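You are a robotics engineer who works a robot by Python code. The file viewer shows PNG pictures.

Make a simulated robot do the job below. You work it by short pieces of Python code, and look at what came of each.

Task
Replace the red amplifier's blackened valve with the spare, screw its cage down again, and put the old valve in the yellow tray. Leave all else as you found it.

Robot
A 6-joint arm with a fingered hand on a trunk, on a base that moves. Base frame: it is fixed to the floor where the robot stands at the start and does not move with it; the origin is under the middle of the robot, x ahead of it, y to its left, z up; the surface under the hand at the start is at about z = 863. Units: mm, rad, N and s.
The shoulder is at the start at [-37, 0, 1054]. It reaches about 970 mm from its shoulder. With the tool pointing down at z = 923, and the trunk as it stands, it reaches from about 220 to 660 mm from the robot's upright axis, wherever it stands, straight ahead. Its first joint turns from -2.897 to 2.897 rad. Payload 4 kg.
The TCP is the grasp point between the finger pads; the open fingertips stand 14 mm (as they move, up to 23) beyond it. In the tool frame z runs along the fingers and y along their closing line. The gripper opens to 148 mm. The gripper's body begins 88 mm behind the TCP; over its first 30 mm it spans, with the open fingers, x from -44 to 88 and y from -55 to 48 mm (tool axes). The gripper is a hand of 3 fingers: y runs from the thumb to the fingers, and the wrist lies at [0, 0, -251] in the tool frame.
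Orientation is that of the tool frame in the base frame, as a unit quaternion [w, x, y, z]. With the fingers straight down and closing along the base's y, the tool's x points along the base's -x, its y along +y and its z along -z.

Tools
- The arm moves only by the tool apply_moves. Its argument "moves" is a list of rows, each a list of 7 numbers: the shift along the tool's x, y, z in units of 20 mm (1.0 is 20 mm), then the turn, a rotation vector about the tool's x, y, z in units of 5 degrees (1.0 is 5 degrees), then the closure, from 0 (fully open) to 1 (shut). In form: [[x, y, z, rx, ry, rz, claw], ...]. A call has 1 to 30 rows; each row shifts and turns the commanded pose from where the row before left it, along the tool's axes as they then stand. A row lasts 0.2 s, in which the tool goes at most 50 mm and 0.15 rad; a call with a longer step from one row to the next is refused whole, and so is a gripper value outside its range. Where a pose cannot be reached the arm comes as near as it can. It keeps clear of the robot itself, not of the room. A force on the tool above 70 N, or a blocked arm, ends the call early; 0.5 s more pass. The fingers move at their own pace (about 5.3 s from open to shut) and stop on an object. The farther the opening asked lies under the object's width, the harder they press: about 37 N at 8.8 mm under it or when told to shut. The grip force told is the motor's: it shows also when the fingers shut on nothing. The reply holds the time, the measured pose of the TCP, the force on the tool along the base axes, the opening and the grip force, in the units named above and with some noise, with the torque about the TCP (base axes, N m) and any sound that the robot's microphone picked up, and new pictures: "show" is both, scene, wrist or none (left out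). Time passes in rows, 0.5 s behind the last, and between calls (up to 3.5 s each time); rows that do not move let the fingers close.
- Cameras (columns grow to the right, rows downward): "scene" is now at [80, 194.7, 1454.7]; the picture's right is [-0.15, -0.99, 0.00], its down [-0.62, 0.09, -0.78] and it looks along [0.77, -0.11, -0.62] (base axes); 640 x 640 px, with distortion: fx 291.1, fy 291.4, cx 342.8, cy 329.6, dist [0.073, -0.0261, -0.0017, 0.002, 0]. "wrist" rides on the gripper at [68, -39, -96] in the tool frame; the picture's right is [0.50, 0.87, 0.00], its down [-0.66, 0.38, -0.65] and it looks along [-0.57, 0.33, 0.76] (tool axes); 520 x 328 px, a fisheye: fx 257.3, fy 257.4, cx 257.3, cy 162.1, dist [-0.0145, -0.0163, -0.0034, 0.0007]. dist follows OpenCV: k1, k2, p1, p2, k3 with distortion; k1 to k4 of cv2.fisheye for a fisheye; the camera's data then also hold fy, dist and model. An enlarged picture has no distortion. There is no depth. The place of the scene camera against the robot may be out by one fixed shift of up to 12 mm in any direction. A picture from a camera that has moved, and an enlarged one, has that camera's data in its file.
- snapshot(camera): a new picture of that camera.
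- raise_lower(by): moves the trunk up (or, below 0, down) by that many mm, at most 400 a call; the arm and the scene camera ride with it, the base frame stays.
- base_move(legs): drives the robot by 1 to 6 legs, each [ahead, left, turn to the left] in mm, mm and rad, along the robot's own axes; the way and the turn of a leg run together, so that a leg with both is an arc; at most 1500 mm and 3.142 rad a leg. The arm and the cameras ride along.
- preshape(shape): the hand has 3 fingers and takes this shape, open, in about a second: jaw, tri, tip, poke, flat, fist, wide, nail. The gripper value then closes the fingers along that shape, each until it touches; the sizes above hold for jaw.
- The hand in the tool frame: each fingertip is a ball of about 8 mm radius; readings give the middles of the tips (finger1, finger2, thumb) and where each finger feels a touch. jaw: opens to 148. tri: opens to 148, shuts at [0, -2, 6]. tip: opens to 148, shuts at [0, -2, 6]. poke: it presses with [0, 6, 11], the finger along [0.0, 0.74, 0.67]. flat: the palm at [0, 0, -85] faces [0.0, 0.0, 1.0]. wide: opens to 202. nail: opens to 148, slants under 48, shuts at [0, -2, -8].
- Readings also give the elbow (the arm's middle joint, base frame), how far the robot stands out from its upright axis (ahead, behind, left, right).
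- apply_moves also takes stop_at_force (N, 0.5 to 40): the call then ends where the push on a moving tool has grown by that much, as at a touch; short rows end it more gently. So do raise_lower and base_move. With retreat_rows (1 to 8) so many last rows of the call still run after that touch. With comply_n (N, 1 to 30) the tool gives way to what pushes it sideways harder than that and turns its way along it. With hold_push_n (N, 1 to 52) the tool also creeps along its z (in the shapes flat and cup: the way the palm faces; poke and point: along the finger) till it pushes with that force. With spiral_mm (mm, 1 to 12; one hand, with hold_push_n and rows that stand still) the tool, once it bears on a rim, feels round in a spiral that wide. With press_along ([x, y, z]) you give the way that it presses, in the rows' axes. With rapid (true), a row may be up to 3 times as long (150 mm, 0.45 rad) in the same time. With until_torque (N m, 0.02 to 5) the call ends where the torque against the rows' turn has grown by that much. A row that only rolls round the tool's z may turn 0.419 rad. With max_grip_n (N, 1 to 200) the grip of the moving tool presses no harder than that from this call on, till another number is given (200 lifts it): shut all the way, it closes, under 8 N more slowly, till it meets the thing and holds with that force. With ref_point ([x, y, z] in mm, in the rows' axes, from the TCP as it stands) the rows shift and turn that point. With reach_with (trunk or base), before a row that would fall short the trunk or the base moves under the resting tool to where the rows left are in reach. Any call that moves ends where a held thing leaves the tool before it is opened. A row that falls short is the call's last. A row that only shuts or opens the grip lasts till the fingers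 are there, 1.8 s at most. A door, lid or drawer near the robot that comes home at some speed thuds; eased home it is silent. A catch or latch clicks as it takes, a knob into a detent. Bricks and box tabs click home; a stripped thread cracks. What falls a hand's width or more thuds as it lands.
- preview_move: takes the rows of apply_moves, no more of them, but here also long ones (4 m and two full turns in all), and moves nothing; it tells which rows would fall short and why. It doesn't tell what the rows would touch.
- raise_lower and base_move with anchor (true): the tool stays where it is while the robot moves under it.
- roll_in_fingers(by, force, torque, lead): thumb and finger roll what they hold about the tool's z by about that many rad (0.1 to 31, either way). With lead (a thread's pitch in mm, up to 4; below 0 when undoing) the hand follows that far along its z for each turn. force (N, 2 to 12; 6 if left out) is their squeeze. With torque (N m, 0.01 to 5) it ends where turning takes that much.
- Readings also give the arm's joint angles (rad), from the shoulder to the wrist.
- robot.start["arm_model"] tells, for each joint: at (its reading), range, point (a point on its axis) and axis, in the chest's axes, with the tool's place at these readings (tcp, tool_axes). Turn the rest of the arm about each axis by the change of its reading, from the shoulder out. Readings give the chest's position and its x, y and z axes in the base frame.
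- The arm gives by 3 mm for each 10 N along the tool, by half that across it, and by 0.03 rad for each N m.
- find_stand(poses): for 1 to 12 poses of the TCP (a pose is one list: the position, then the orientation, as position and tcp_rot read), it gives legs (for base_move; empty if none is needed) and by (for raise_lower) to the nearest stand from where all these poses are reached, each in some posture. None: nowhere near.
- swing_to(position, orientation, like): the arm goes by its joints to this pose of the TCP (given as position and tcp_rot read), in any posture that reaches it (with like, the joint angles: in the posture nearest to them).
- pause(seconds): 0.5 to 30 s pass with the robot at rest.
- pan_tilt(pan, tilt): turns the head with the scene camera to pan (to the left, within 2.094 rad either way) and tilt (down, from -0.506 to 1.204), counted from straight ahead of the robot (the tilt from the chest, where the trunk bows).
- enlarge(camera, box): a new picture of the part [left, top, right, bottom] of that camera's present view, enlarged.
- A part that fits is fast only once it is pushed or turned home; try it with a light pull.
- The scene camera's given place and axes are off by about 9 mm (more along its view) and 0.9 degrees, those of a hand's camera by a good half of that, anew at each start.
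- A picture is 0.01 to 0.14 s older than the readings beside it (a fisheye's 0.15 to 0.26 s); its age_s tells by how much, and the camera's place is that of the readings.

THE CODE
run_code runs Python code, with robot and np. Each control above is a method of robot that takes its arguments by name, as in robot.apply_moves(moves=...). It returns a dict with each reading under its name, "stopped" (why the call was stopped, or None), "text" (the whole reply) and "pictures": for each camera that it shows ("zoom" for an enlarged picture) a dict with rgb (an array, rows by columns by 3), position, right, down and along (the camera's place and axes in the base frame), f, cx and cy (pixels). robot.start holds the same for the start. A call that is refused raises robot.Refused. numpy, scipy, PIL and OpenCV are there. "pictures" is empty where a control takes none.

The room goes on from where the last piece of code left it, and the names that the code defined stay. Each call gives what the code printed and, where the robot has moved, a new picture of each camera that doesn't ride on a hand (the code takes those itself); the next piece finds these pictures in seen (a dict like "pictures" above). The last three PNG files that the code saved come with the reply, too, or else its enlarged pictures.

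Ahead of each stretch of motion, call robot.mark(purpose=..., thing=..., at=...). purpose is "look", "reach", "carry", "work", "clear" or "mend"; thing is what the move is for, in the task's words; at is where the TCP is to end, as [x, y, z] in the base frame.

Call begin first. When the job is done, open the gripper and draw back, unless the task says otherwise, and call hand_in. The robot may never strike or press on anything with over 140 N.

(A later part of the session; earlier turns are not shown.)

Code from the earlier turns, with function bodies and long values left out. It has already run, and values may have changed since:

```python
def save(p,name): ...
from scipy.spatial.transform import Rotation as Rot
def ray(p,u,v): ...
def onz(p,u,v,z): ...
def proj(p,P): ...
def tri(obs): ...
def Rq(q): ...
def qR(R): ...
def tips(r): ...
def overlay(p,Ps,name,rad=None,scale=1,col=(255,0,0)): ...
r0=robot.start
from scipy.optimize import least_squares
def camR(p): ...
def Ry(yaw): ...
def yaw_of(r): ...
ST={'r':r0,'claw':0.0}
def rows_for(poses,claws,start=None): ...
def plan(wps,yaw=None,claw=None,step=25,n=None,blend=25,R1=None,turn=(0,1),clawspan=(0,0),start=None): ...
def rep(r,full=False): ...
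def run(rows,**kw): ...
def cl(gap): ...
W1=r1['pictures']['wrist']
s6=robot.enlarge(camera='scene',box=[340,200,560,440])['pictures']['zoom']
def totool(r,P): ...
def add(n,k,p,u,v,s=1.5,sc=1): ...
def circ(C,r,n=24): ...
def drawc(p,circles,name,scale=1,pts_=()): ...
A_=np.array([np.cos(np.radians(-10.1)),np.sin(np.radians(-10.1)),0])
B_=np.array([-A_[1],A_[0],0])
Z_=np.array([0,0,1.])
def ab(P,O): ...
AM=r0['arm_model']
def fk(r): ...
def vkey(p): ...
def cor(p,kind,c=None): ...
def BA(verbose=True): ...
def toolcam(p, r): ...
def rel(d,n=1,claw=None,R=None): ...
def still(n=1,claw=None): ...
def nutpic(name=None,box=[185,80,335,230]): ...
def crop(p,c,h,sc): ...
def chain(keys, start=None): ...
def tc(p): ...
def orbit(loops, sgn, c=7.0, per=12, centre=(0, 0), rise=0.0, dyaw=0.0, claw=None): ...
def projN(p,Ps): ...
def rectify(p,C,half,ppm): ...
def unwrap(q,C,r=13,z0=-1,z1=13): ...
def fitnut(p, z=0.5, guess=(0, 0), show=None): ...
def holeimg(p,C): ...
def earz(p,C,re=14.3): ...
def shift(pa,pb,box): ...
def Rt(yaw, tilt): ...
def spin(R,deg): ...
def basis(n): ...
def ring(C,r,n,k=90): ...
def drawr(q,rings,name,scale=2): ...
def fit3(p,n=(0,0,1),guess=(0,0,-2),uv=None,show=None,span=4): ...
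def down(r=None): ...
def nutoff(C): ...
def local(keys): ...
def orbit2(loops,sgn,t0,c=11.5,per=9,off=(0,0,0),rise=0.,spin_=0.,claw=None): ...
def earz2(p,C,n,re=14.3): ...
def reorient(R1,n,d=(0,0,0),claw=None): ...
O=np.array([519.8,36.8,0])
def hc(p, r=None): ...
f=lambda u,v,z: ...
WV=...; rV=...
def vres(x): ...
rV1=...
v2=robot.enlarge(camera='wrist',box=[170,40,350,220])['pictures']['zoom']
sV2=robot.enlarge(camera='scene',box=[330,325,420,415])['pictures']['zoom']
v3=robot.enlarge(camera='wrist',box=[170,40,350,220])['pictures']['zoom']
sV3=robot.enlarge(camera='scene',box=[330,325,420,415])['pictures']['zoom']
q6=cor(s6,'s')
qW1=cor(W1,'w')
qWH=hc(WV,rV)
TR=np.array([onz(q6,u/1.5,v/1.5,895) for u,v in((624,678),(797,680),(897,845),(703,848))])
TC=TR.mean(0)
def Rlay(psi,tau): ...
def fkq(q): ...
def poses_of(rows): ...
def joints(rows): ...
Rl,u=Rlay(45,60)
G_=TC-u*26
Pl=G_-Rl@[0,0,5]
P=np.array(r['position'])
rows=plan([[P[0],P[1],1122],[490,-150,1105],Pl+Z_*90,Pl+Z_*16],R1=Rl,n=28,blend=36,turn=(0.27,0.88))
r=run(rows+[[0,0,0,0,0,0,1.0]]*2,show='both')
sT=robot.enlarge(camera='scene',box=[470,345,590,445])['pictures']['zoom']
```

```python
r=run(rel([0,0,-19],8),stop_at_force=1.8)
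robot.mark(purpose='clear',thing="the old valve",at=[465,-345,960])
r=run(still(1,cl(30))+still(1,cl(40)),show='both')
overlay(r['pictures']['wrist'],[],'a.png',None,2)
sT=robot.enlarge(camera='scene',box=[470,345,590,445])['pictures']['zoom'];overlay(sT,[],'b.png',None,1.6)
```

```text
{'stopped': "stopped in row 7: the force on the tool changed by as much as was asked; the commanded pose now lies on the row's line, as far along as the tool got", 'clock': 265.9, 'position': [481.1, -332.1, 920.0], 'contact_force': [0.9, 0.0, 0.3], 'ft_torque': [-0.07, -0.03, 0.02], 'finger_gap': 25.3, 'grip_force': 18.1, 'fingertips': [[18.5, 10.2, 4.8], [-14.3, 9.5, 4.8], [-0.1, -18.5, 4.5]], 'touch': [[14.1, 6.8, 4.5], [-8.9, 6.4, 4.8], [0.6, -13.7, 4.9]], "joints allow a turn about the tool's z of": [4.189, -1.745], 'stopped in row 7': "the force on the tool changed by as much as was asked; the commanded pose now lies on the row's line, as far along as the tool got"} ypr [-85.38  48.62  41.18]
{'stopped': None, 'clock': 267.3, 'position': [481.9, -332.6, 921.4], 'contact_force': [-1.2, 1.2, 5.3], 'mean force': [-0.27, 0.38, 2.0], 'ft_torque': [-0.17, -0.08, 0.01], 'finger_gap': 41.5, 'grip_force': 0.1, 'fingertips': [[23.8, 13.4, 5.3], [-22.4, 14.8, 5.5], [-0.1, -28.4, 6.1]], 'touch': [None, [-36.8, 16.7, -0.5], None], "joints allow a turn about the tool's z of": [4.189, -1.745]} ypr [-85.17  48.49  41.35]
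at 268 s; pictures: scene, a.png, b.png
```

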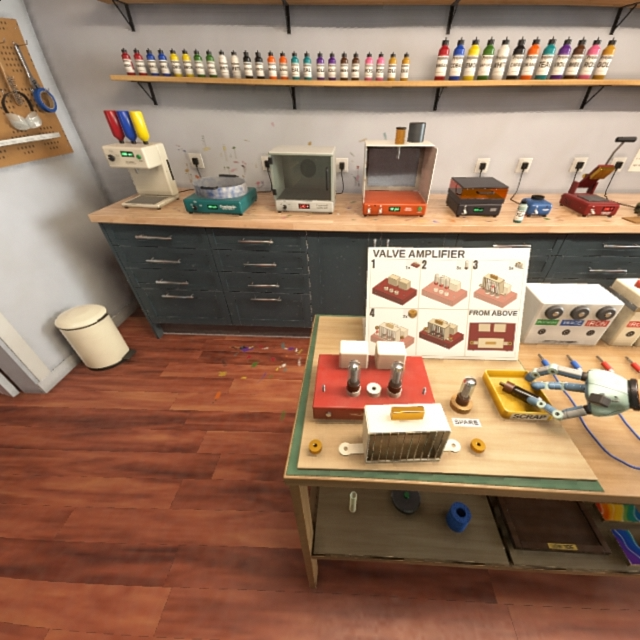

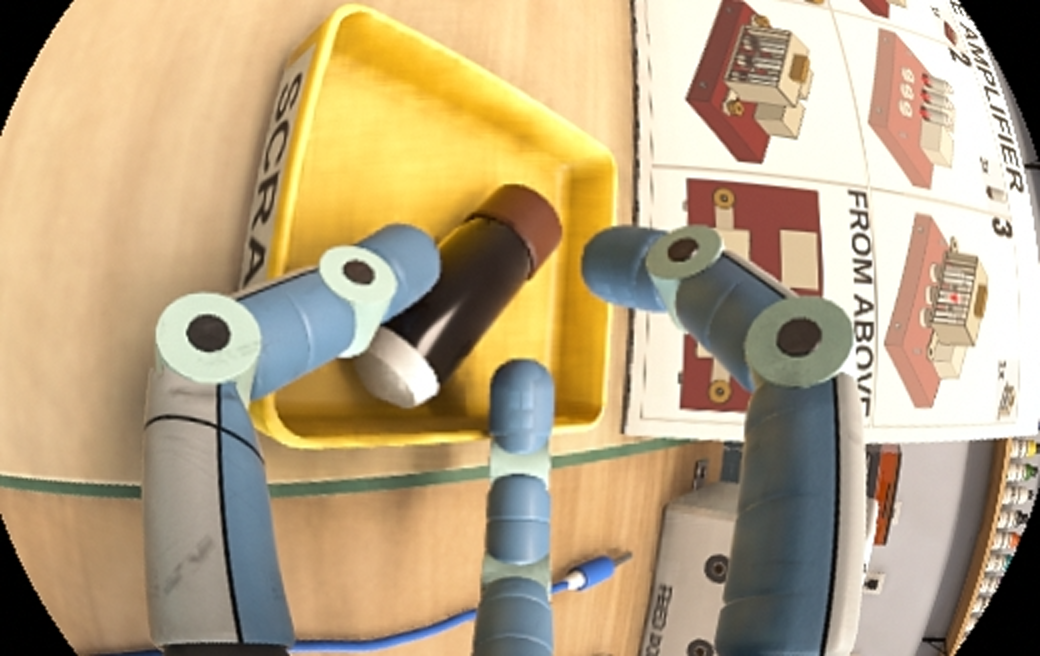

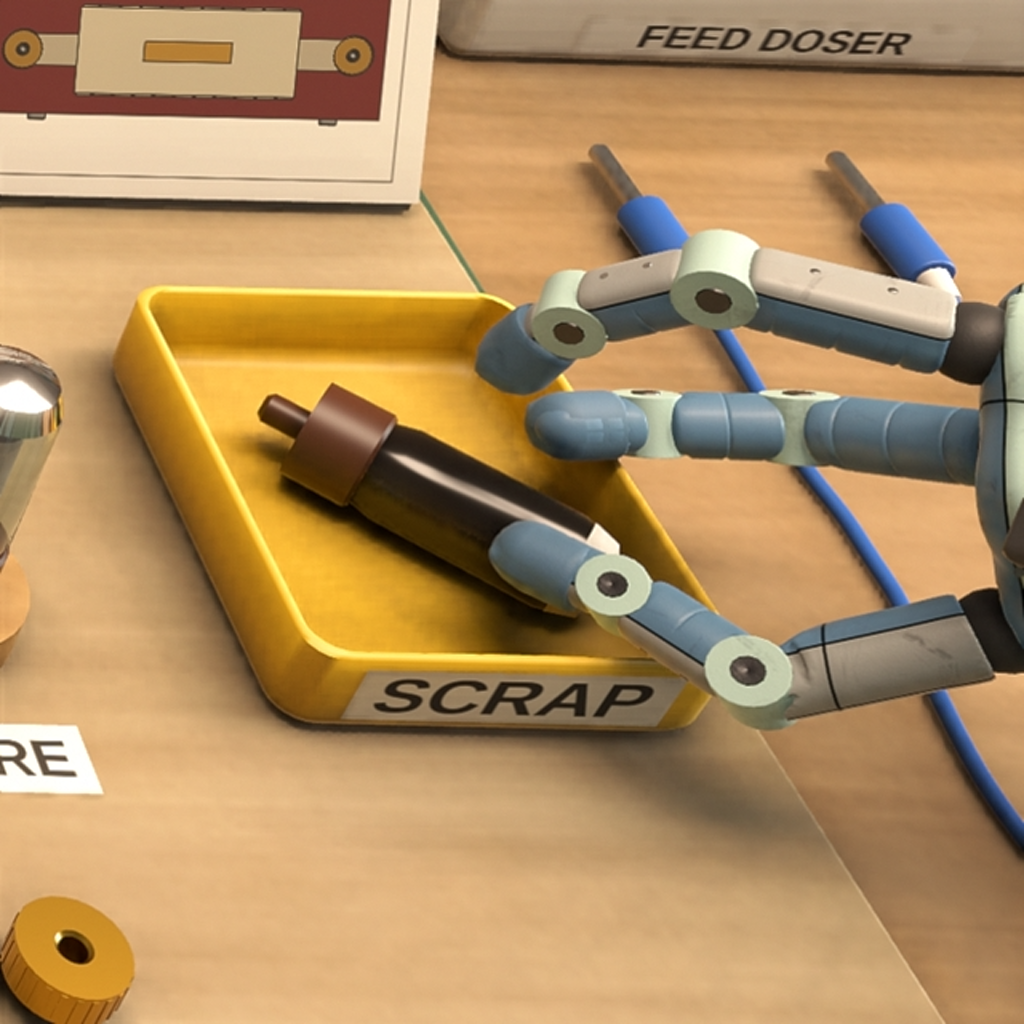

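```python
robot.mark(purpose='reach',thing="the spare valve",at=[493,-171,952])
P=np.array(r['position'])
rows=plan([P+[0,0,85],[493,-171,1012],[493,-171,988]],-40.1,n=19,blend=40,turn=(0.1,0.85));rows+=[[0,0,0,0,0,0,rows[-1][6]]]*2
print(np.abs(rows).max(0))
r=run(rows,show='both');rS=r
v4=robot.enlarge(camera='wrist',box=[170,20,350,200])['pictures']['zoom'];overlay(v4,[],'a.png',None,2)
sS=robot.enlarge(camera='scene',box=[425,340,515,430])['pictures']['zoom'];overlay(sS,[],'b.png',None,1.6)
```

```text
[0.758 0.506 0.433 1.01  0.526 1.047 0.73 ]
{'stopped': None, 'clock': 272.2, 'position': [493.4, -171.2, 987.8], 'contact_force': [-0.1, -0.3, -0.6], 'mean force': [0.24, -0.33, -0.3], 'ft_torque': [-0.01, -0.02, 0.02], 'finger_gap': 39.8, 'grip_force': 0.1, 'fingertips': [[23.8, 13.4, 5.3], [-24.9, 13.8, 6.4], [-0.1, -28.4, 6.1]], "joints allow a turn about the tool's z of": [4.189, -1.745]} ypr [-40.13   0.19   0.18]
at 272 s; pictures: scene, a.png, b.png
```

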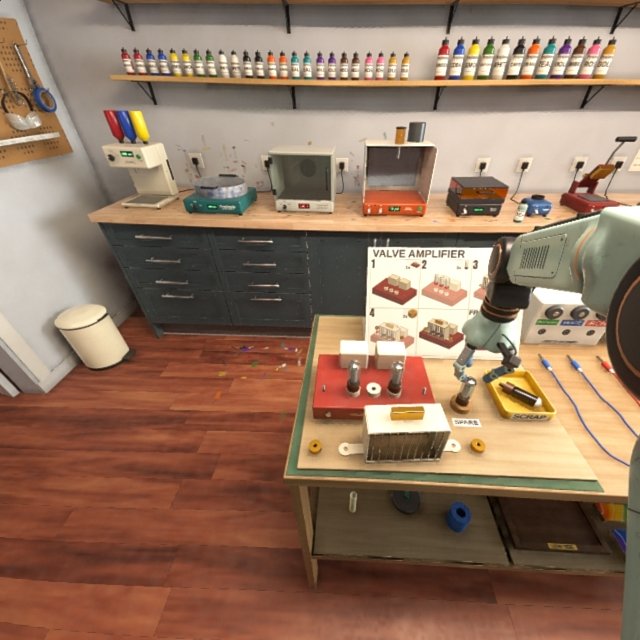

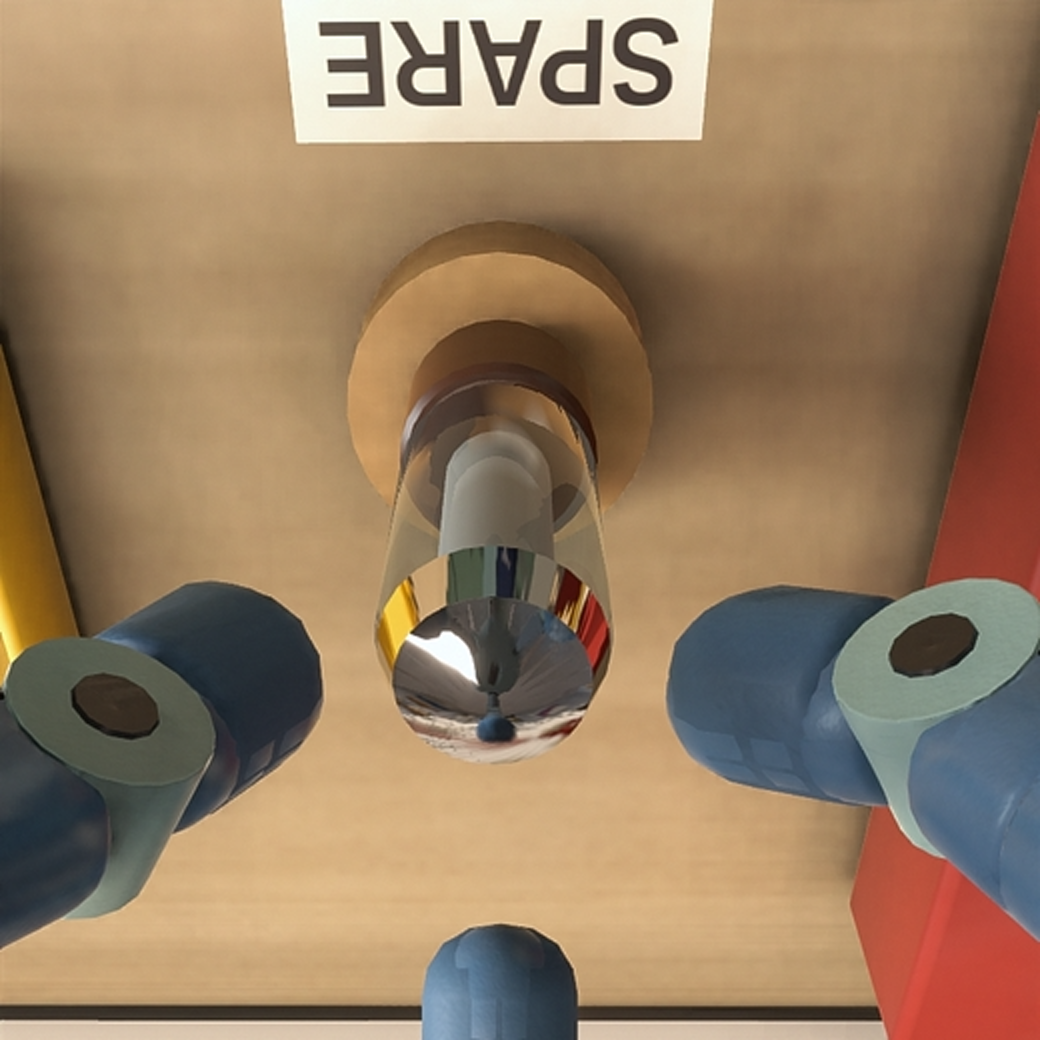

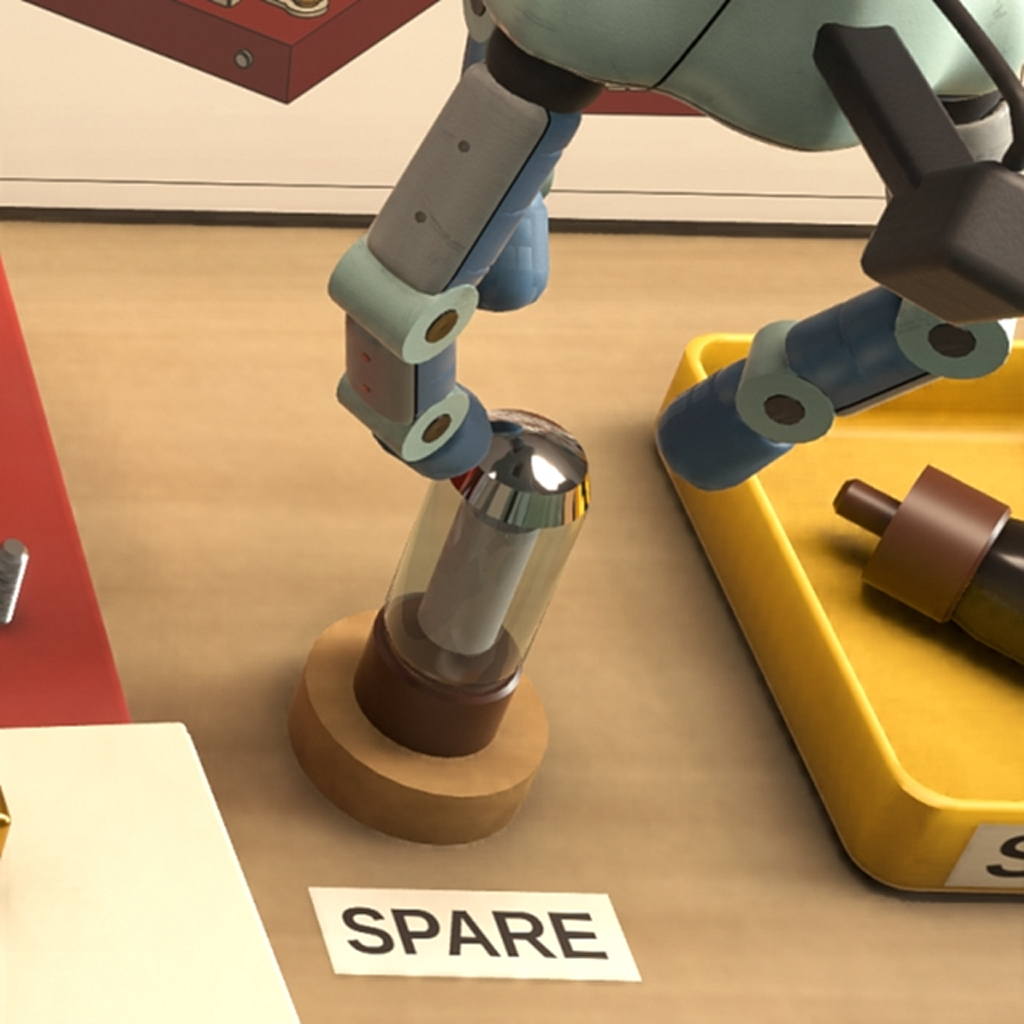

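```python
c=cl(34);d=-A_*1.5-B_*1.0
r=run(rel(d+[0,0,-8],1,c)+rel([0,0,-22],3,c)+rel([0,0,-6],2,c)+still(1,c),stop_at_force=4)
if not r['stopped']:
    r=run(still(3,1.0),max_grip_n=25);rS1=r
    v5=robot.enlarge(camera='wrist',box=[170,40,350,220])['pictures']['zoom'];overlay(v5,[],'c.png',None,2)
    robot.mark(purpose='carry',thing="the spare valve",at=[520,35,1001])
    r=run(rel([0,0,6],2)+rel([0,0,20],4)+still(2),stop_at_force=15);rS2=r
v6=robot.enlarge(camera='wrist',box=[170,40,350,220])['pictures']['zoom'];overlay(v6,[],'a.png',None,2)
sS=robot.enlarge(camera='scene',box=[425,340,515,430])['pictures']['zoom'];overlay(sS,[],'b.png',None,1.6)
```

```text
{'stopped': None, 'clock': 274.2, 'position': [492.6, -171.7, 952.6], 'contact_force': [-1.1, 0.1, 0.4], 'ft_torque': [0.01, -0.04, -0.04], 'finger_gap': 34.5, 'grip_force': 0.0, 'fingertips': [[21.5, 12.6, 6.0], [-20.9, 12.1, 5.8], [0.2, -24.0, 5.1]], "joints allow a turn about the tool's z of": [4.189, -1.745]} ypr [-40.13   0.19   0.18]
{'stopped': None, 'clock': 275.6, 'position': [492.5, -171.7, 952.5], 'contact_force': [-0.9, 0.6, 0.1], 'mean force': [-0.07, -0.2, 0.01], 'ft_torque': [-0.01, 0.02, -0.02], 'finger_gap': 26.3, 'grip_force': 17.8, 'fingertips': [[16.0, 9.3, 5.4], [-16.1, 10.6, 5.2], [-0.1, -18.7, 4.6]], 'touch': [[11.7, 7.7, 4.8], [-11.4, 6.4, 4.9], [-0.5, -14.2, 5.3]], "joints allow a turn about the tool's z of": [4.189, -1.745]} ypr [-40.13   0.19   0.18]
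{'stopped': None, 'clock': 277.4, 'position': [492.3, -173.3, 977.5], 'contact_force': [-0.3, -0.6, -1.6], 'mean force': [-0.23, -0.37, -0.19], 'ft_torque': [0.01, -0.03, 0.02], 'finger_gap': 26.2, 'grip_force': 17.9, 'fingertips': [[16.0, 9.3, 5.4], [-16.1, 10.6, 5.2], [-0.1, -18.7, 4.6]], 'touch': [[12.0, 6.9, 5.1], [-11.7, 6.7, 5.3], [0.7, -13.6, 5.1]], "joints allow a turn about the tool's z of": [4.189, -1.745]} ypr [-40.13   0.69  -0.13]
at 277 s; pictures: scene, c.png, a.png, b.png
```

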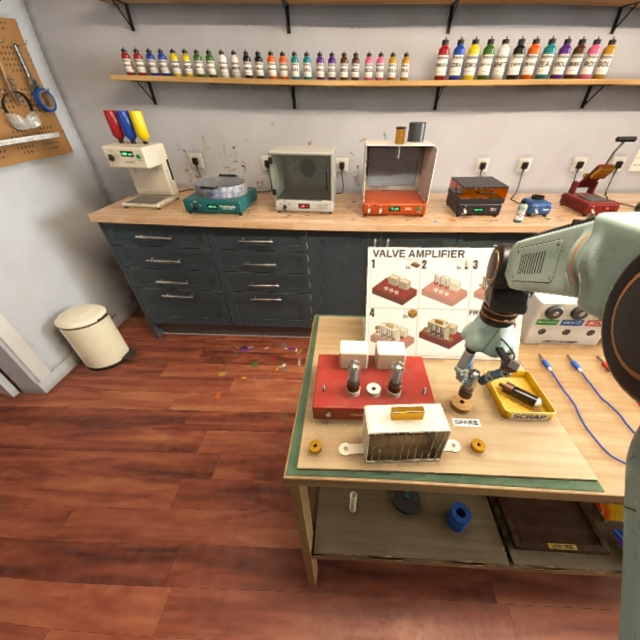

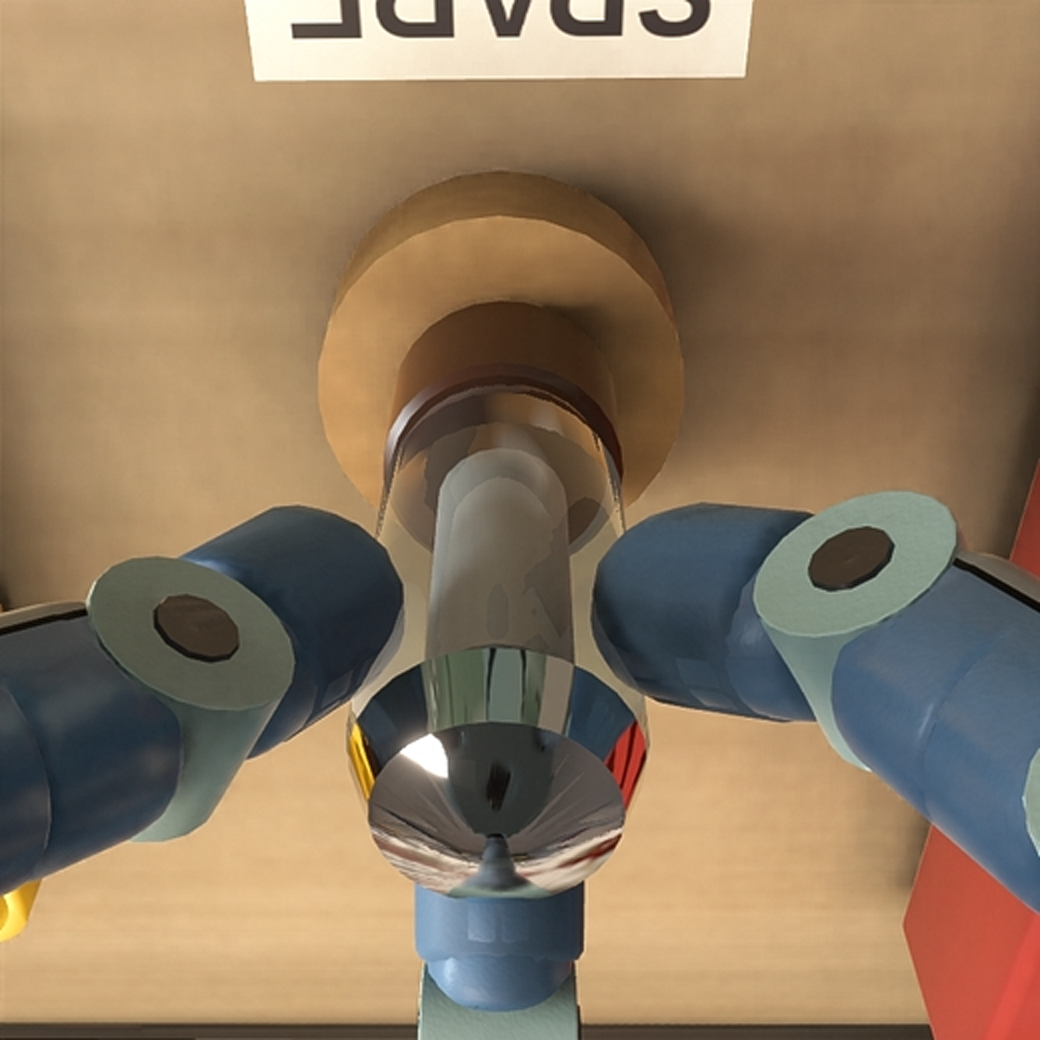

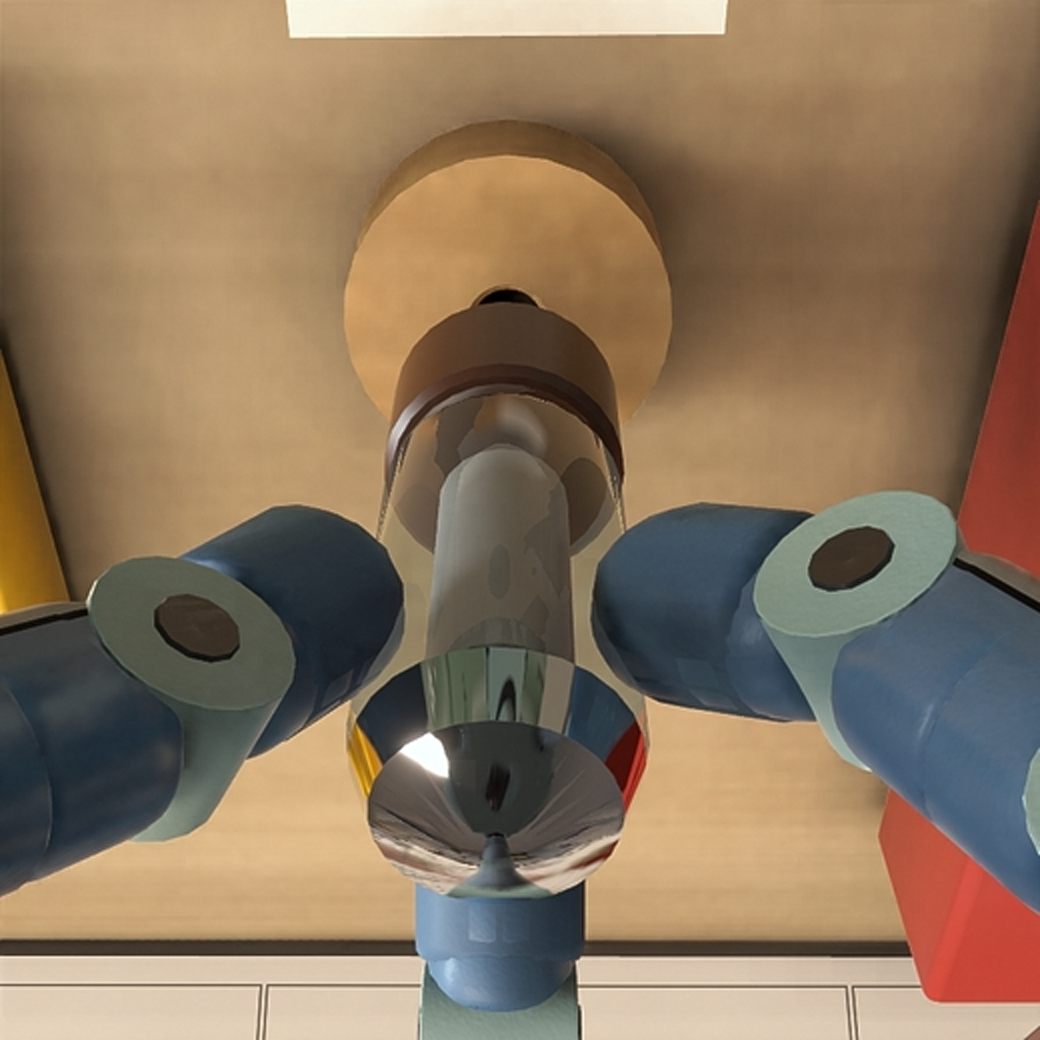

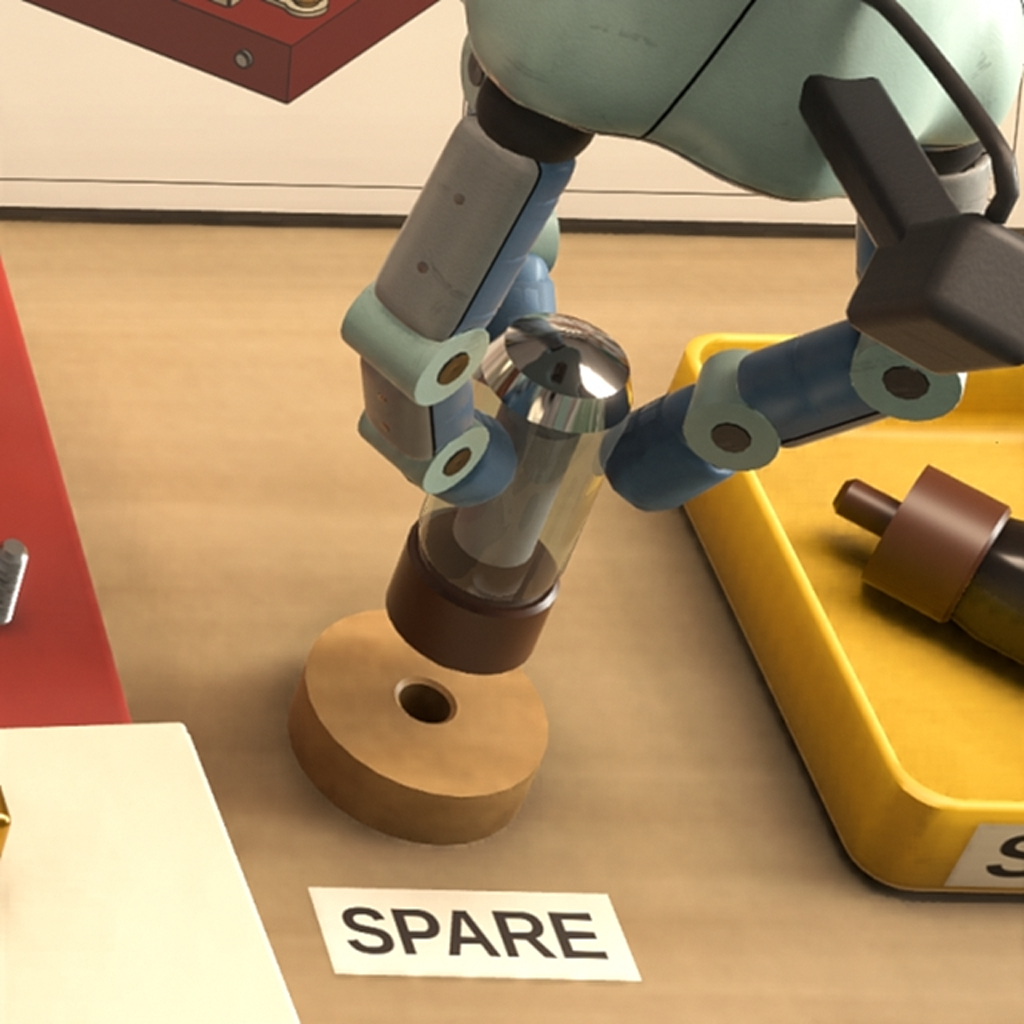

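```python
P=np.array(r['position']);S_=np.array([519.5,35.6,0])
rows=plan([[496,-150,1060],[508,-60,1118],S_+Z_*1120,S_+Z_*1021],-40.1,n=20,blend=30);rows+=[[0,0,0,0,0,0,1.0]]*2
for p,R_ in poses_of(rows): print(ab(p+R_@[0,0,78],O).round(),end=' ')
r=run(rows);rS3=r
v7=robot.enlarge(camera='wrist',box=[170,40,350,220])['pictures']['zoom'];overlay(v7,[],'a.png',None,2)
sV4=robot.enlarge(camera='scene',box=[330,325,420,415])['pictures']['zoom'];overlay(sV4,[],'b.png',None,1.6)
```

```text
[   9. -208.  910.] [   9. -205.  922.] [   9. -201.  936.] [   9. -196.  953.] [   9. -189.  970.] [   8. -177.  986.] [   7. -160. 1000.] [   7. -141. 1012.] [   6. -121. 1025.] [   5.  -99. 1035.] [   4.  -76. 1040.] [   3.  -53. 1041.] [   1.  -30. 1041.] [   0.  -10. 1035.] [  -0.   -2. 1017.] [ -0.  -1. 998.] [ -0.  -1. 981.] [ -0.  -1. 966.] [ -0.  -1. 953.] [ -0.  -1. 943.] [ -0.  -1. 943.] [ -0.  -1. 943.] {'stopped': None, 'clock': 281.9, 'position': [519.3, 36.3, 1021.6], 'contact_force': [0.3, 0.1, -0.7], 'mean force': [0.14, 0.19, -0.32], 'ft_torque': [-0.03, -0.02, 0.02], 'finger_gap': 26.0, 'grip_force': 17.2, 'fingertips': [[16.8, 8.7, 4.9], [-16.0, 9.3, 4.4], [-0.1, -18.7, 4.6]], 'touch': [[12.5, 6.0, 5.4], [-12.4, 7.0, 4.8], [0.2, -13.9, 5.4]], "joints allow a turn about the tool's z of": [3.665, -2.094]} ypr [-39.99  -0.24   0.33]
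at 282 s; pictures: scene, a.png, b.png
```

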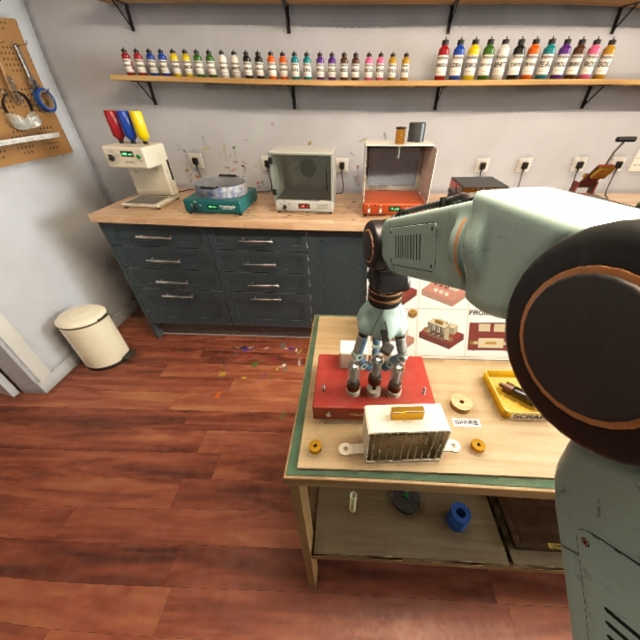

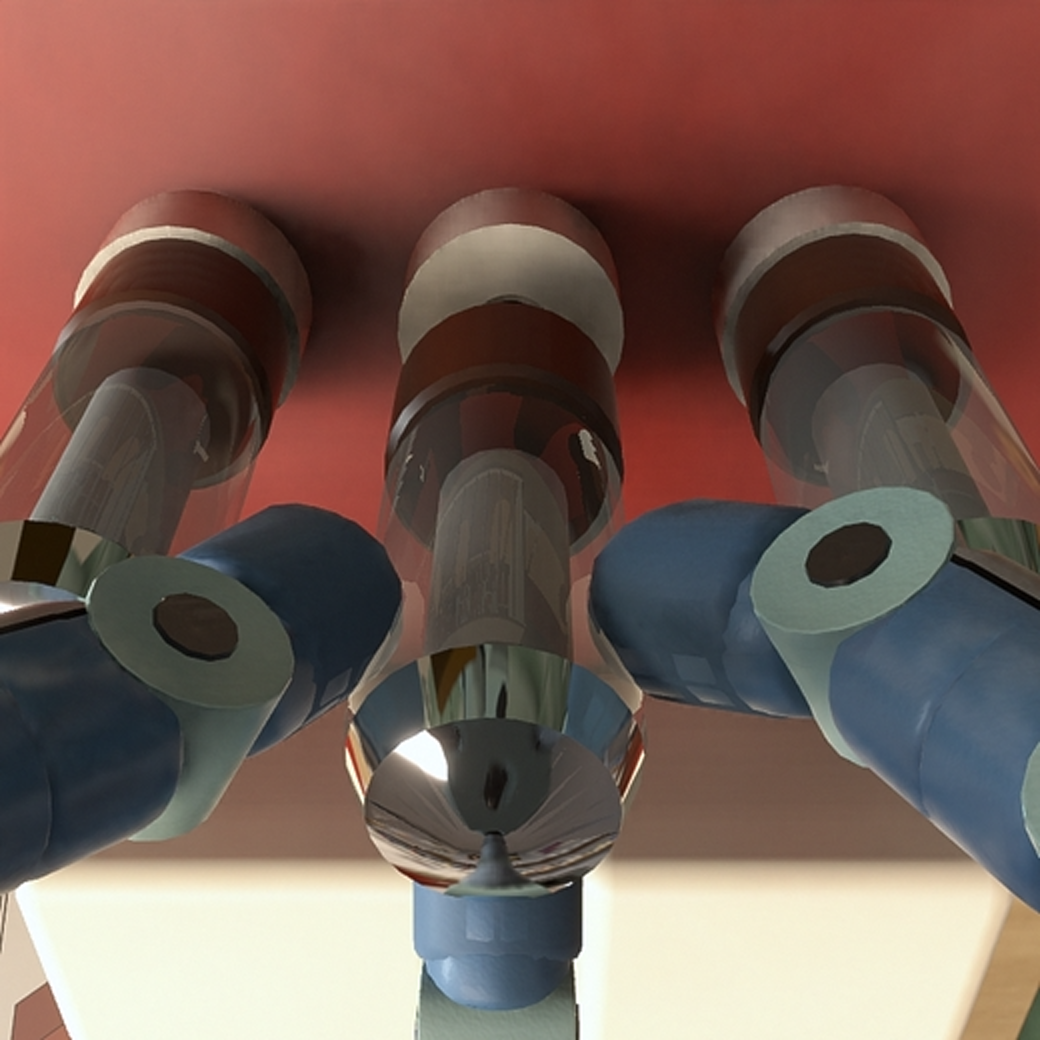

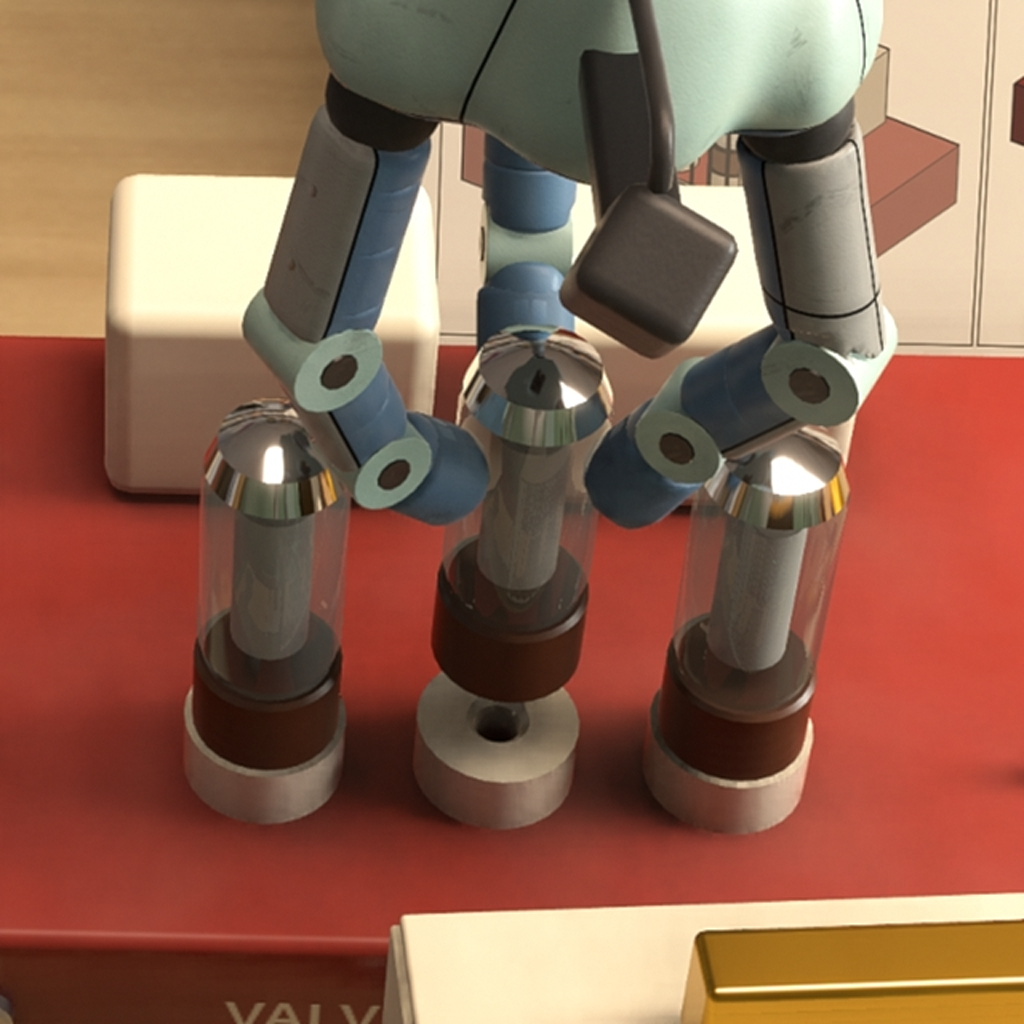

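```python
zs=937.5
q2=hc(v2,rV1);q7=hc(v7,rS3)
g=lambda q,u,v,z:onz(q,u/2-.25,v/2-.25,z)
ref=ab(g(q2,509,278,zs),g(q2,509,289,zs));now=ab(g(q7,511,223,zs),g(q7,505,301,zs+20.2))
print('wrist',ref,now,now-ref)
qa=cor(sV2,'s');qb=cor(sV4,'s')
print('scene',ab(onz(qa,499/1.6,775/1.6,zs),onz(qb,507/1.6,702/1.6,zs+20.2)))
e=now-ref
if np.abs(e[:2]).max()<2.5:
    d=A_*e[0]+B_*e[1]
    r=run(rel(d+[0,0,-3],1)+rel([0,0,-19],10),stop_at_force=6)
    v8=robot.enlarge(camera='wrist',box=[170,40,350,220])['pictures']['zoom'];overlay(v8,[],'a.png',None,2)
    sV5=robot.enlarge(camera='scene',box=[330,325,420,415])['pictures']['zoom'];overlay(sV5,[],'b.png',None,1.6)
```

```text
wrist [-1.391  0.003  0.   ] [ -2.181   0.732 -20.2  ] [ -0.79    0.728 -20.2  ]
scene [ -0.989   0.113 -20.2  ]
{'stopped': "stopped in row 10: the force on the tool changed by as much as was asked; the commanded pose now lies on the row's line, as far along as the tool got", 'clock': 284.5, 'position': [518.1, 37.3, 1006.0], 'contact_force': [-0.3, 0.6, 1.0], 'ft_torque': [-0.01, 0.02, 0.01], 'finger_gap': 26.7, 'grip_force': 25.2, 'fingertips': [[15.5, 9.0, 6.0], [-16.0, 9.3, 4.4], [0.0, -17.9, 3.5]], 'touch': [[13.2, 5.7, 5.1], [-12.4, 8.4, 4.7], [-1.1, -14.1, 4.6]], "joints allow a turn about the tool's z of": [3.665, -2.094], 'stopped in row 10': "the force on the tool changed by as much as was asked; the commanded pose now lies on the row's line, as far along as the tool got"} ypr [-39.99  -0.24   0.33]
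at 284 s; pictures: scene, a.png, b.png
```

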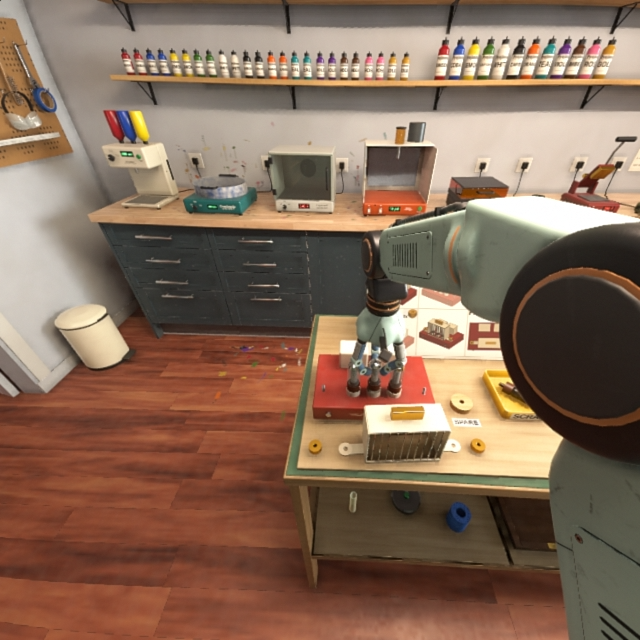

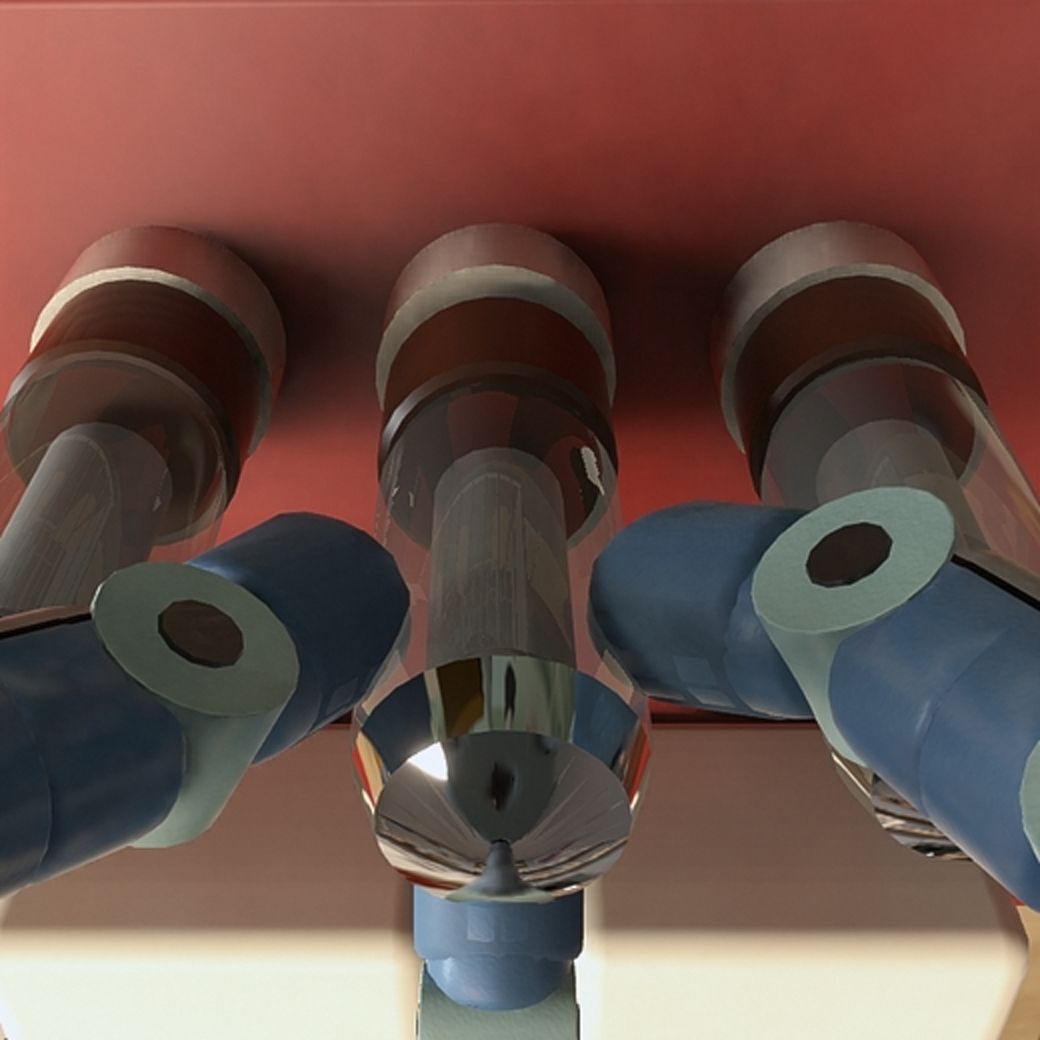

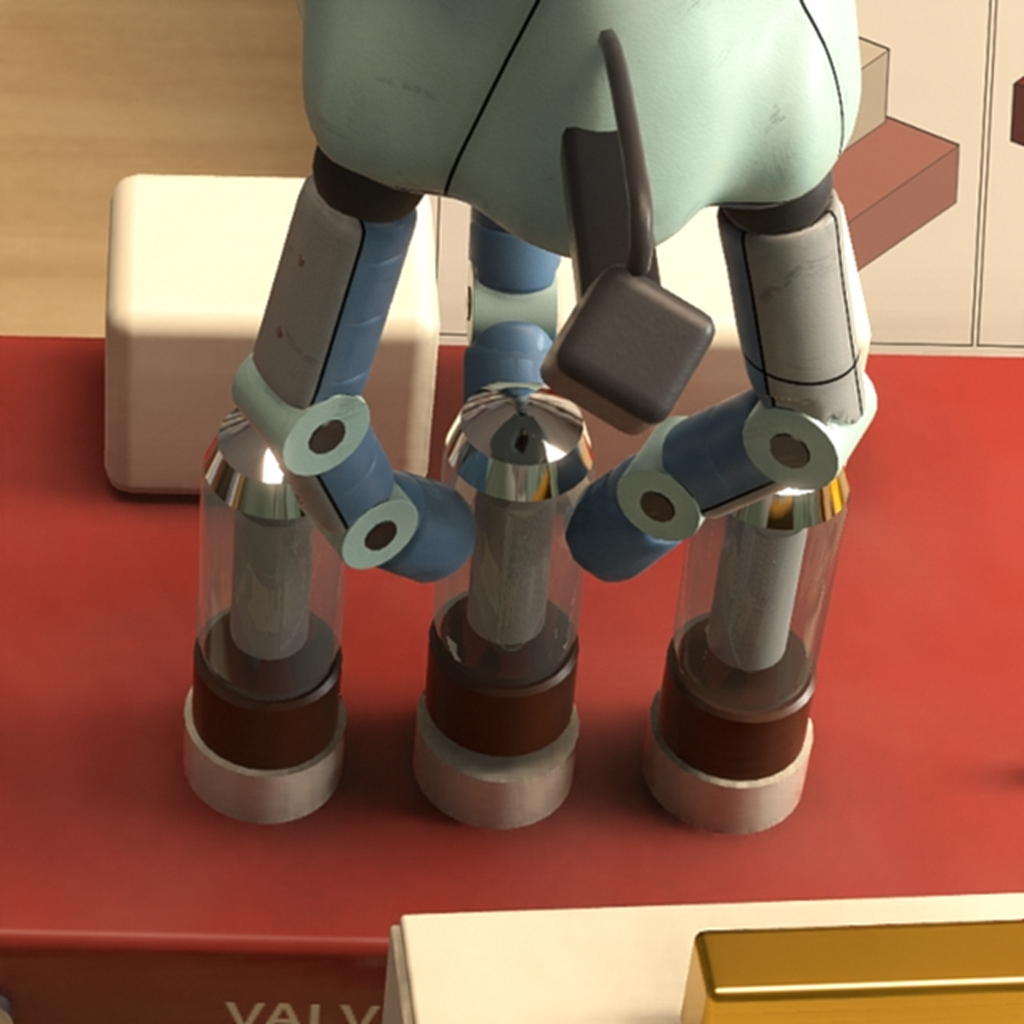

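```python
robot.mark(purpose='work',thing="the spare valve",at=[519,36,1000])
r=run(rel(-B_*1.3+[0,0,-1.5],1)+rel([0,0,-13],10)+still(2),stop_at_force=22)
v9=robot.enlarge(camera='wrist',box=[170,40,350,220])['pictures']['zoom'];overlay(v9,[],'a.png',None,2)
sV6=robot.enlarge(camera='scene',box=[330,325,420,415])['pictures']['zoom'];overlay(sV6,[],'b.png',None,1.6)
```

```text
{'stopped': None, 'clock': 287.2, 'position': [517.9, 37.7, 999.7], 'contact_force': [0.4, -0.1, 16.0], 'mean force': [-1.13, -0.07, 17.01], 'ft_torque': [0.03, 0.01, -0.05], 'finger_gap': 26.5, 'grip_force': 24.3, 'fingertips': [[15.5, 9.0, 6.0], [-15.2, 10.2, 4.8], [0.0, -17.9, 3.5]], 'touch': [[13.2, 7.0, 5.3], [-11.4, 7.9, 4.1], [-0.8, -14.2, 3.6]], "joints allow a turn about the tool's z of": [3.665, -2.094], 'heard': 'snap'} ypr [-40.14  -0.49   0.67]
at 287 s; pictures: scene, a.png, b.png
```

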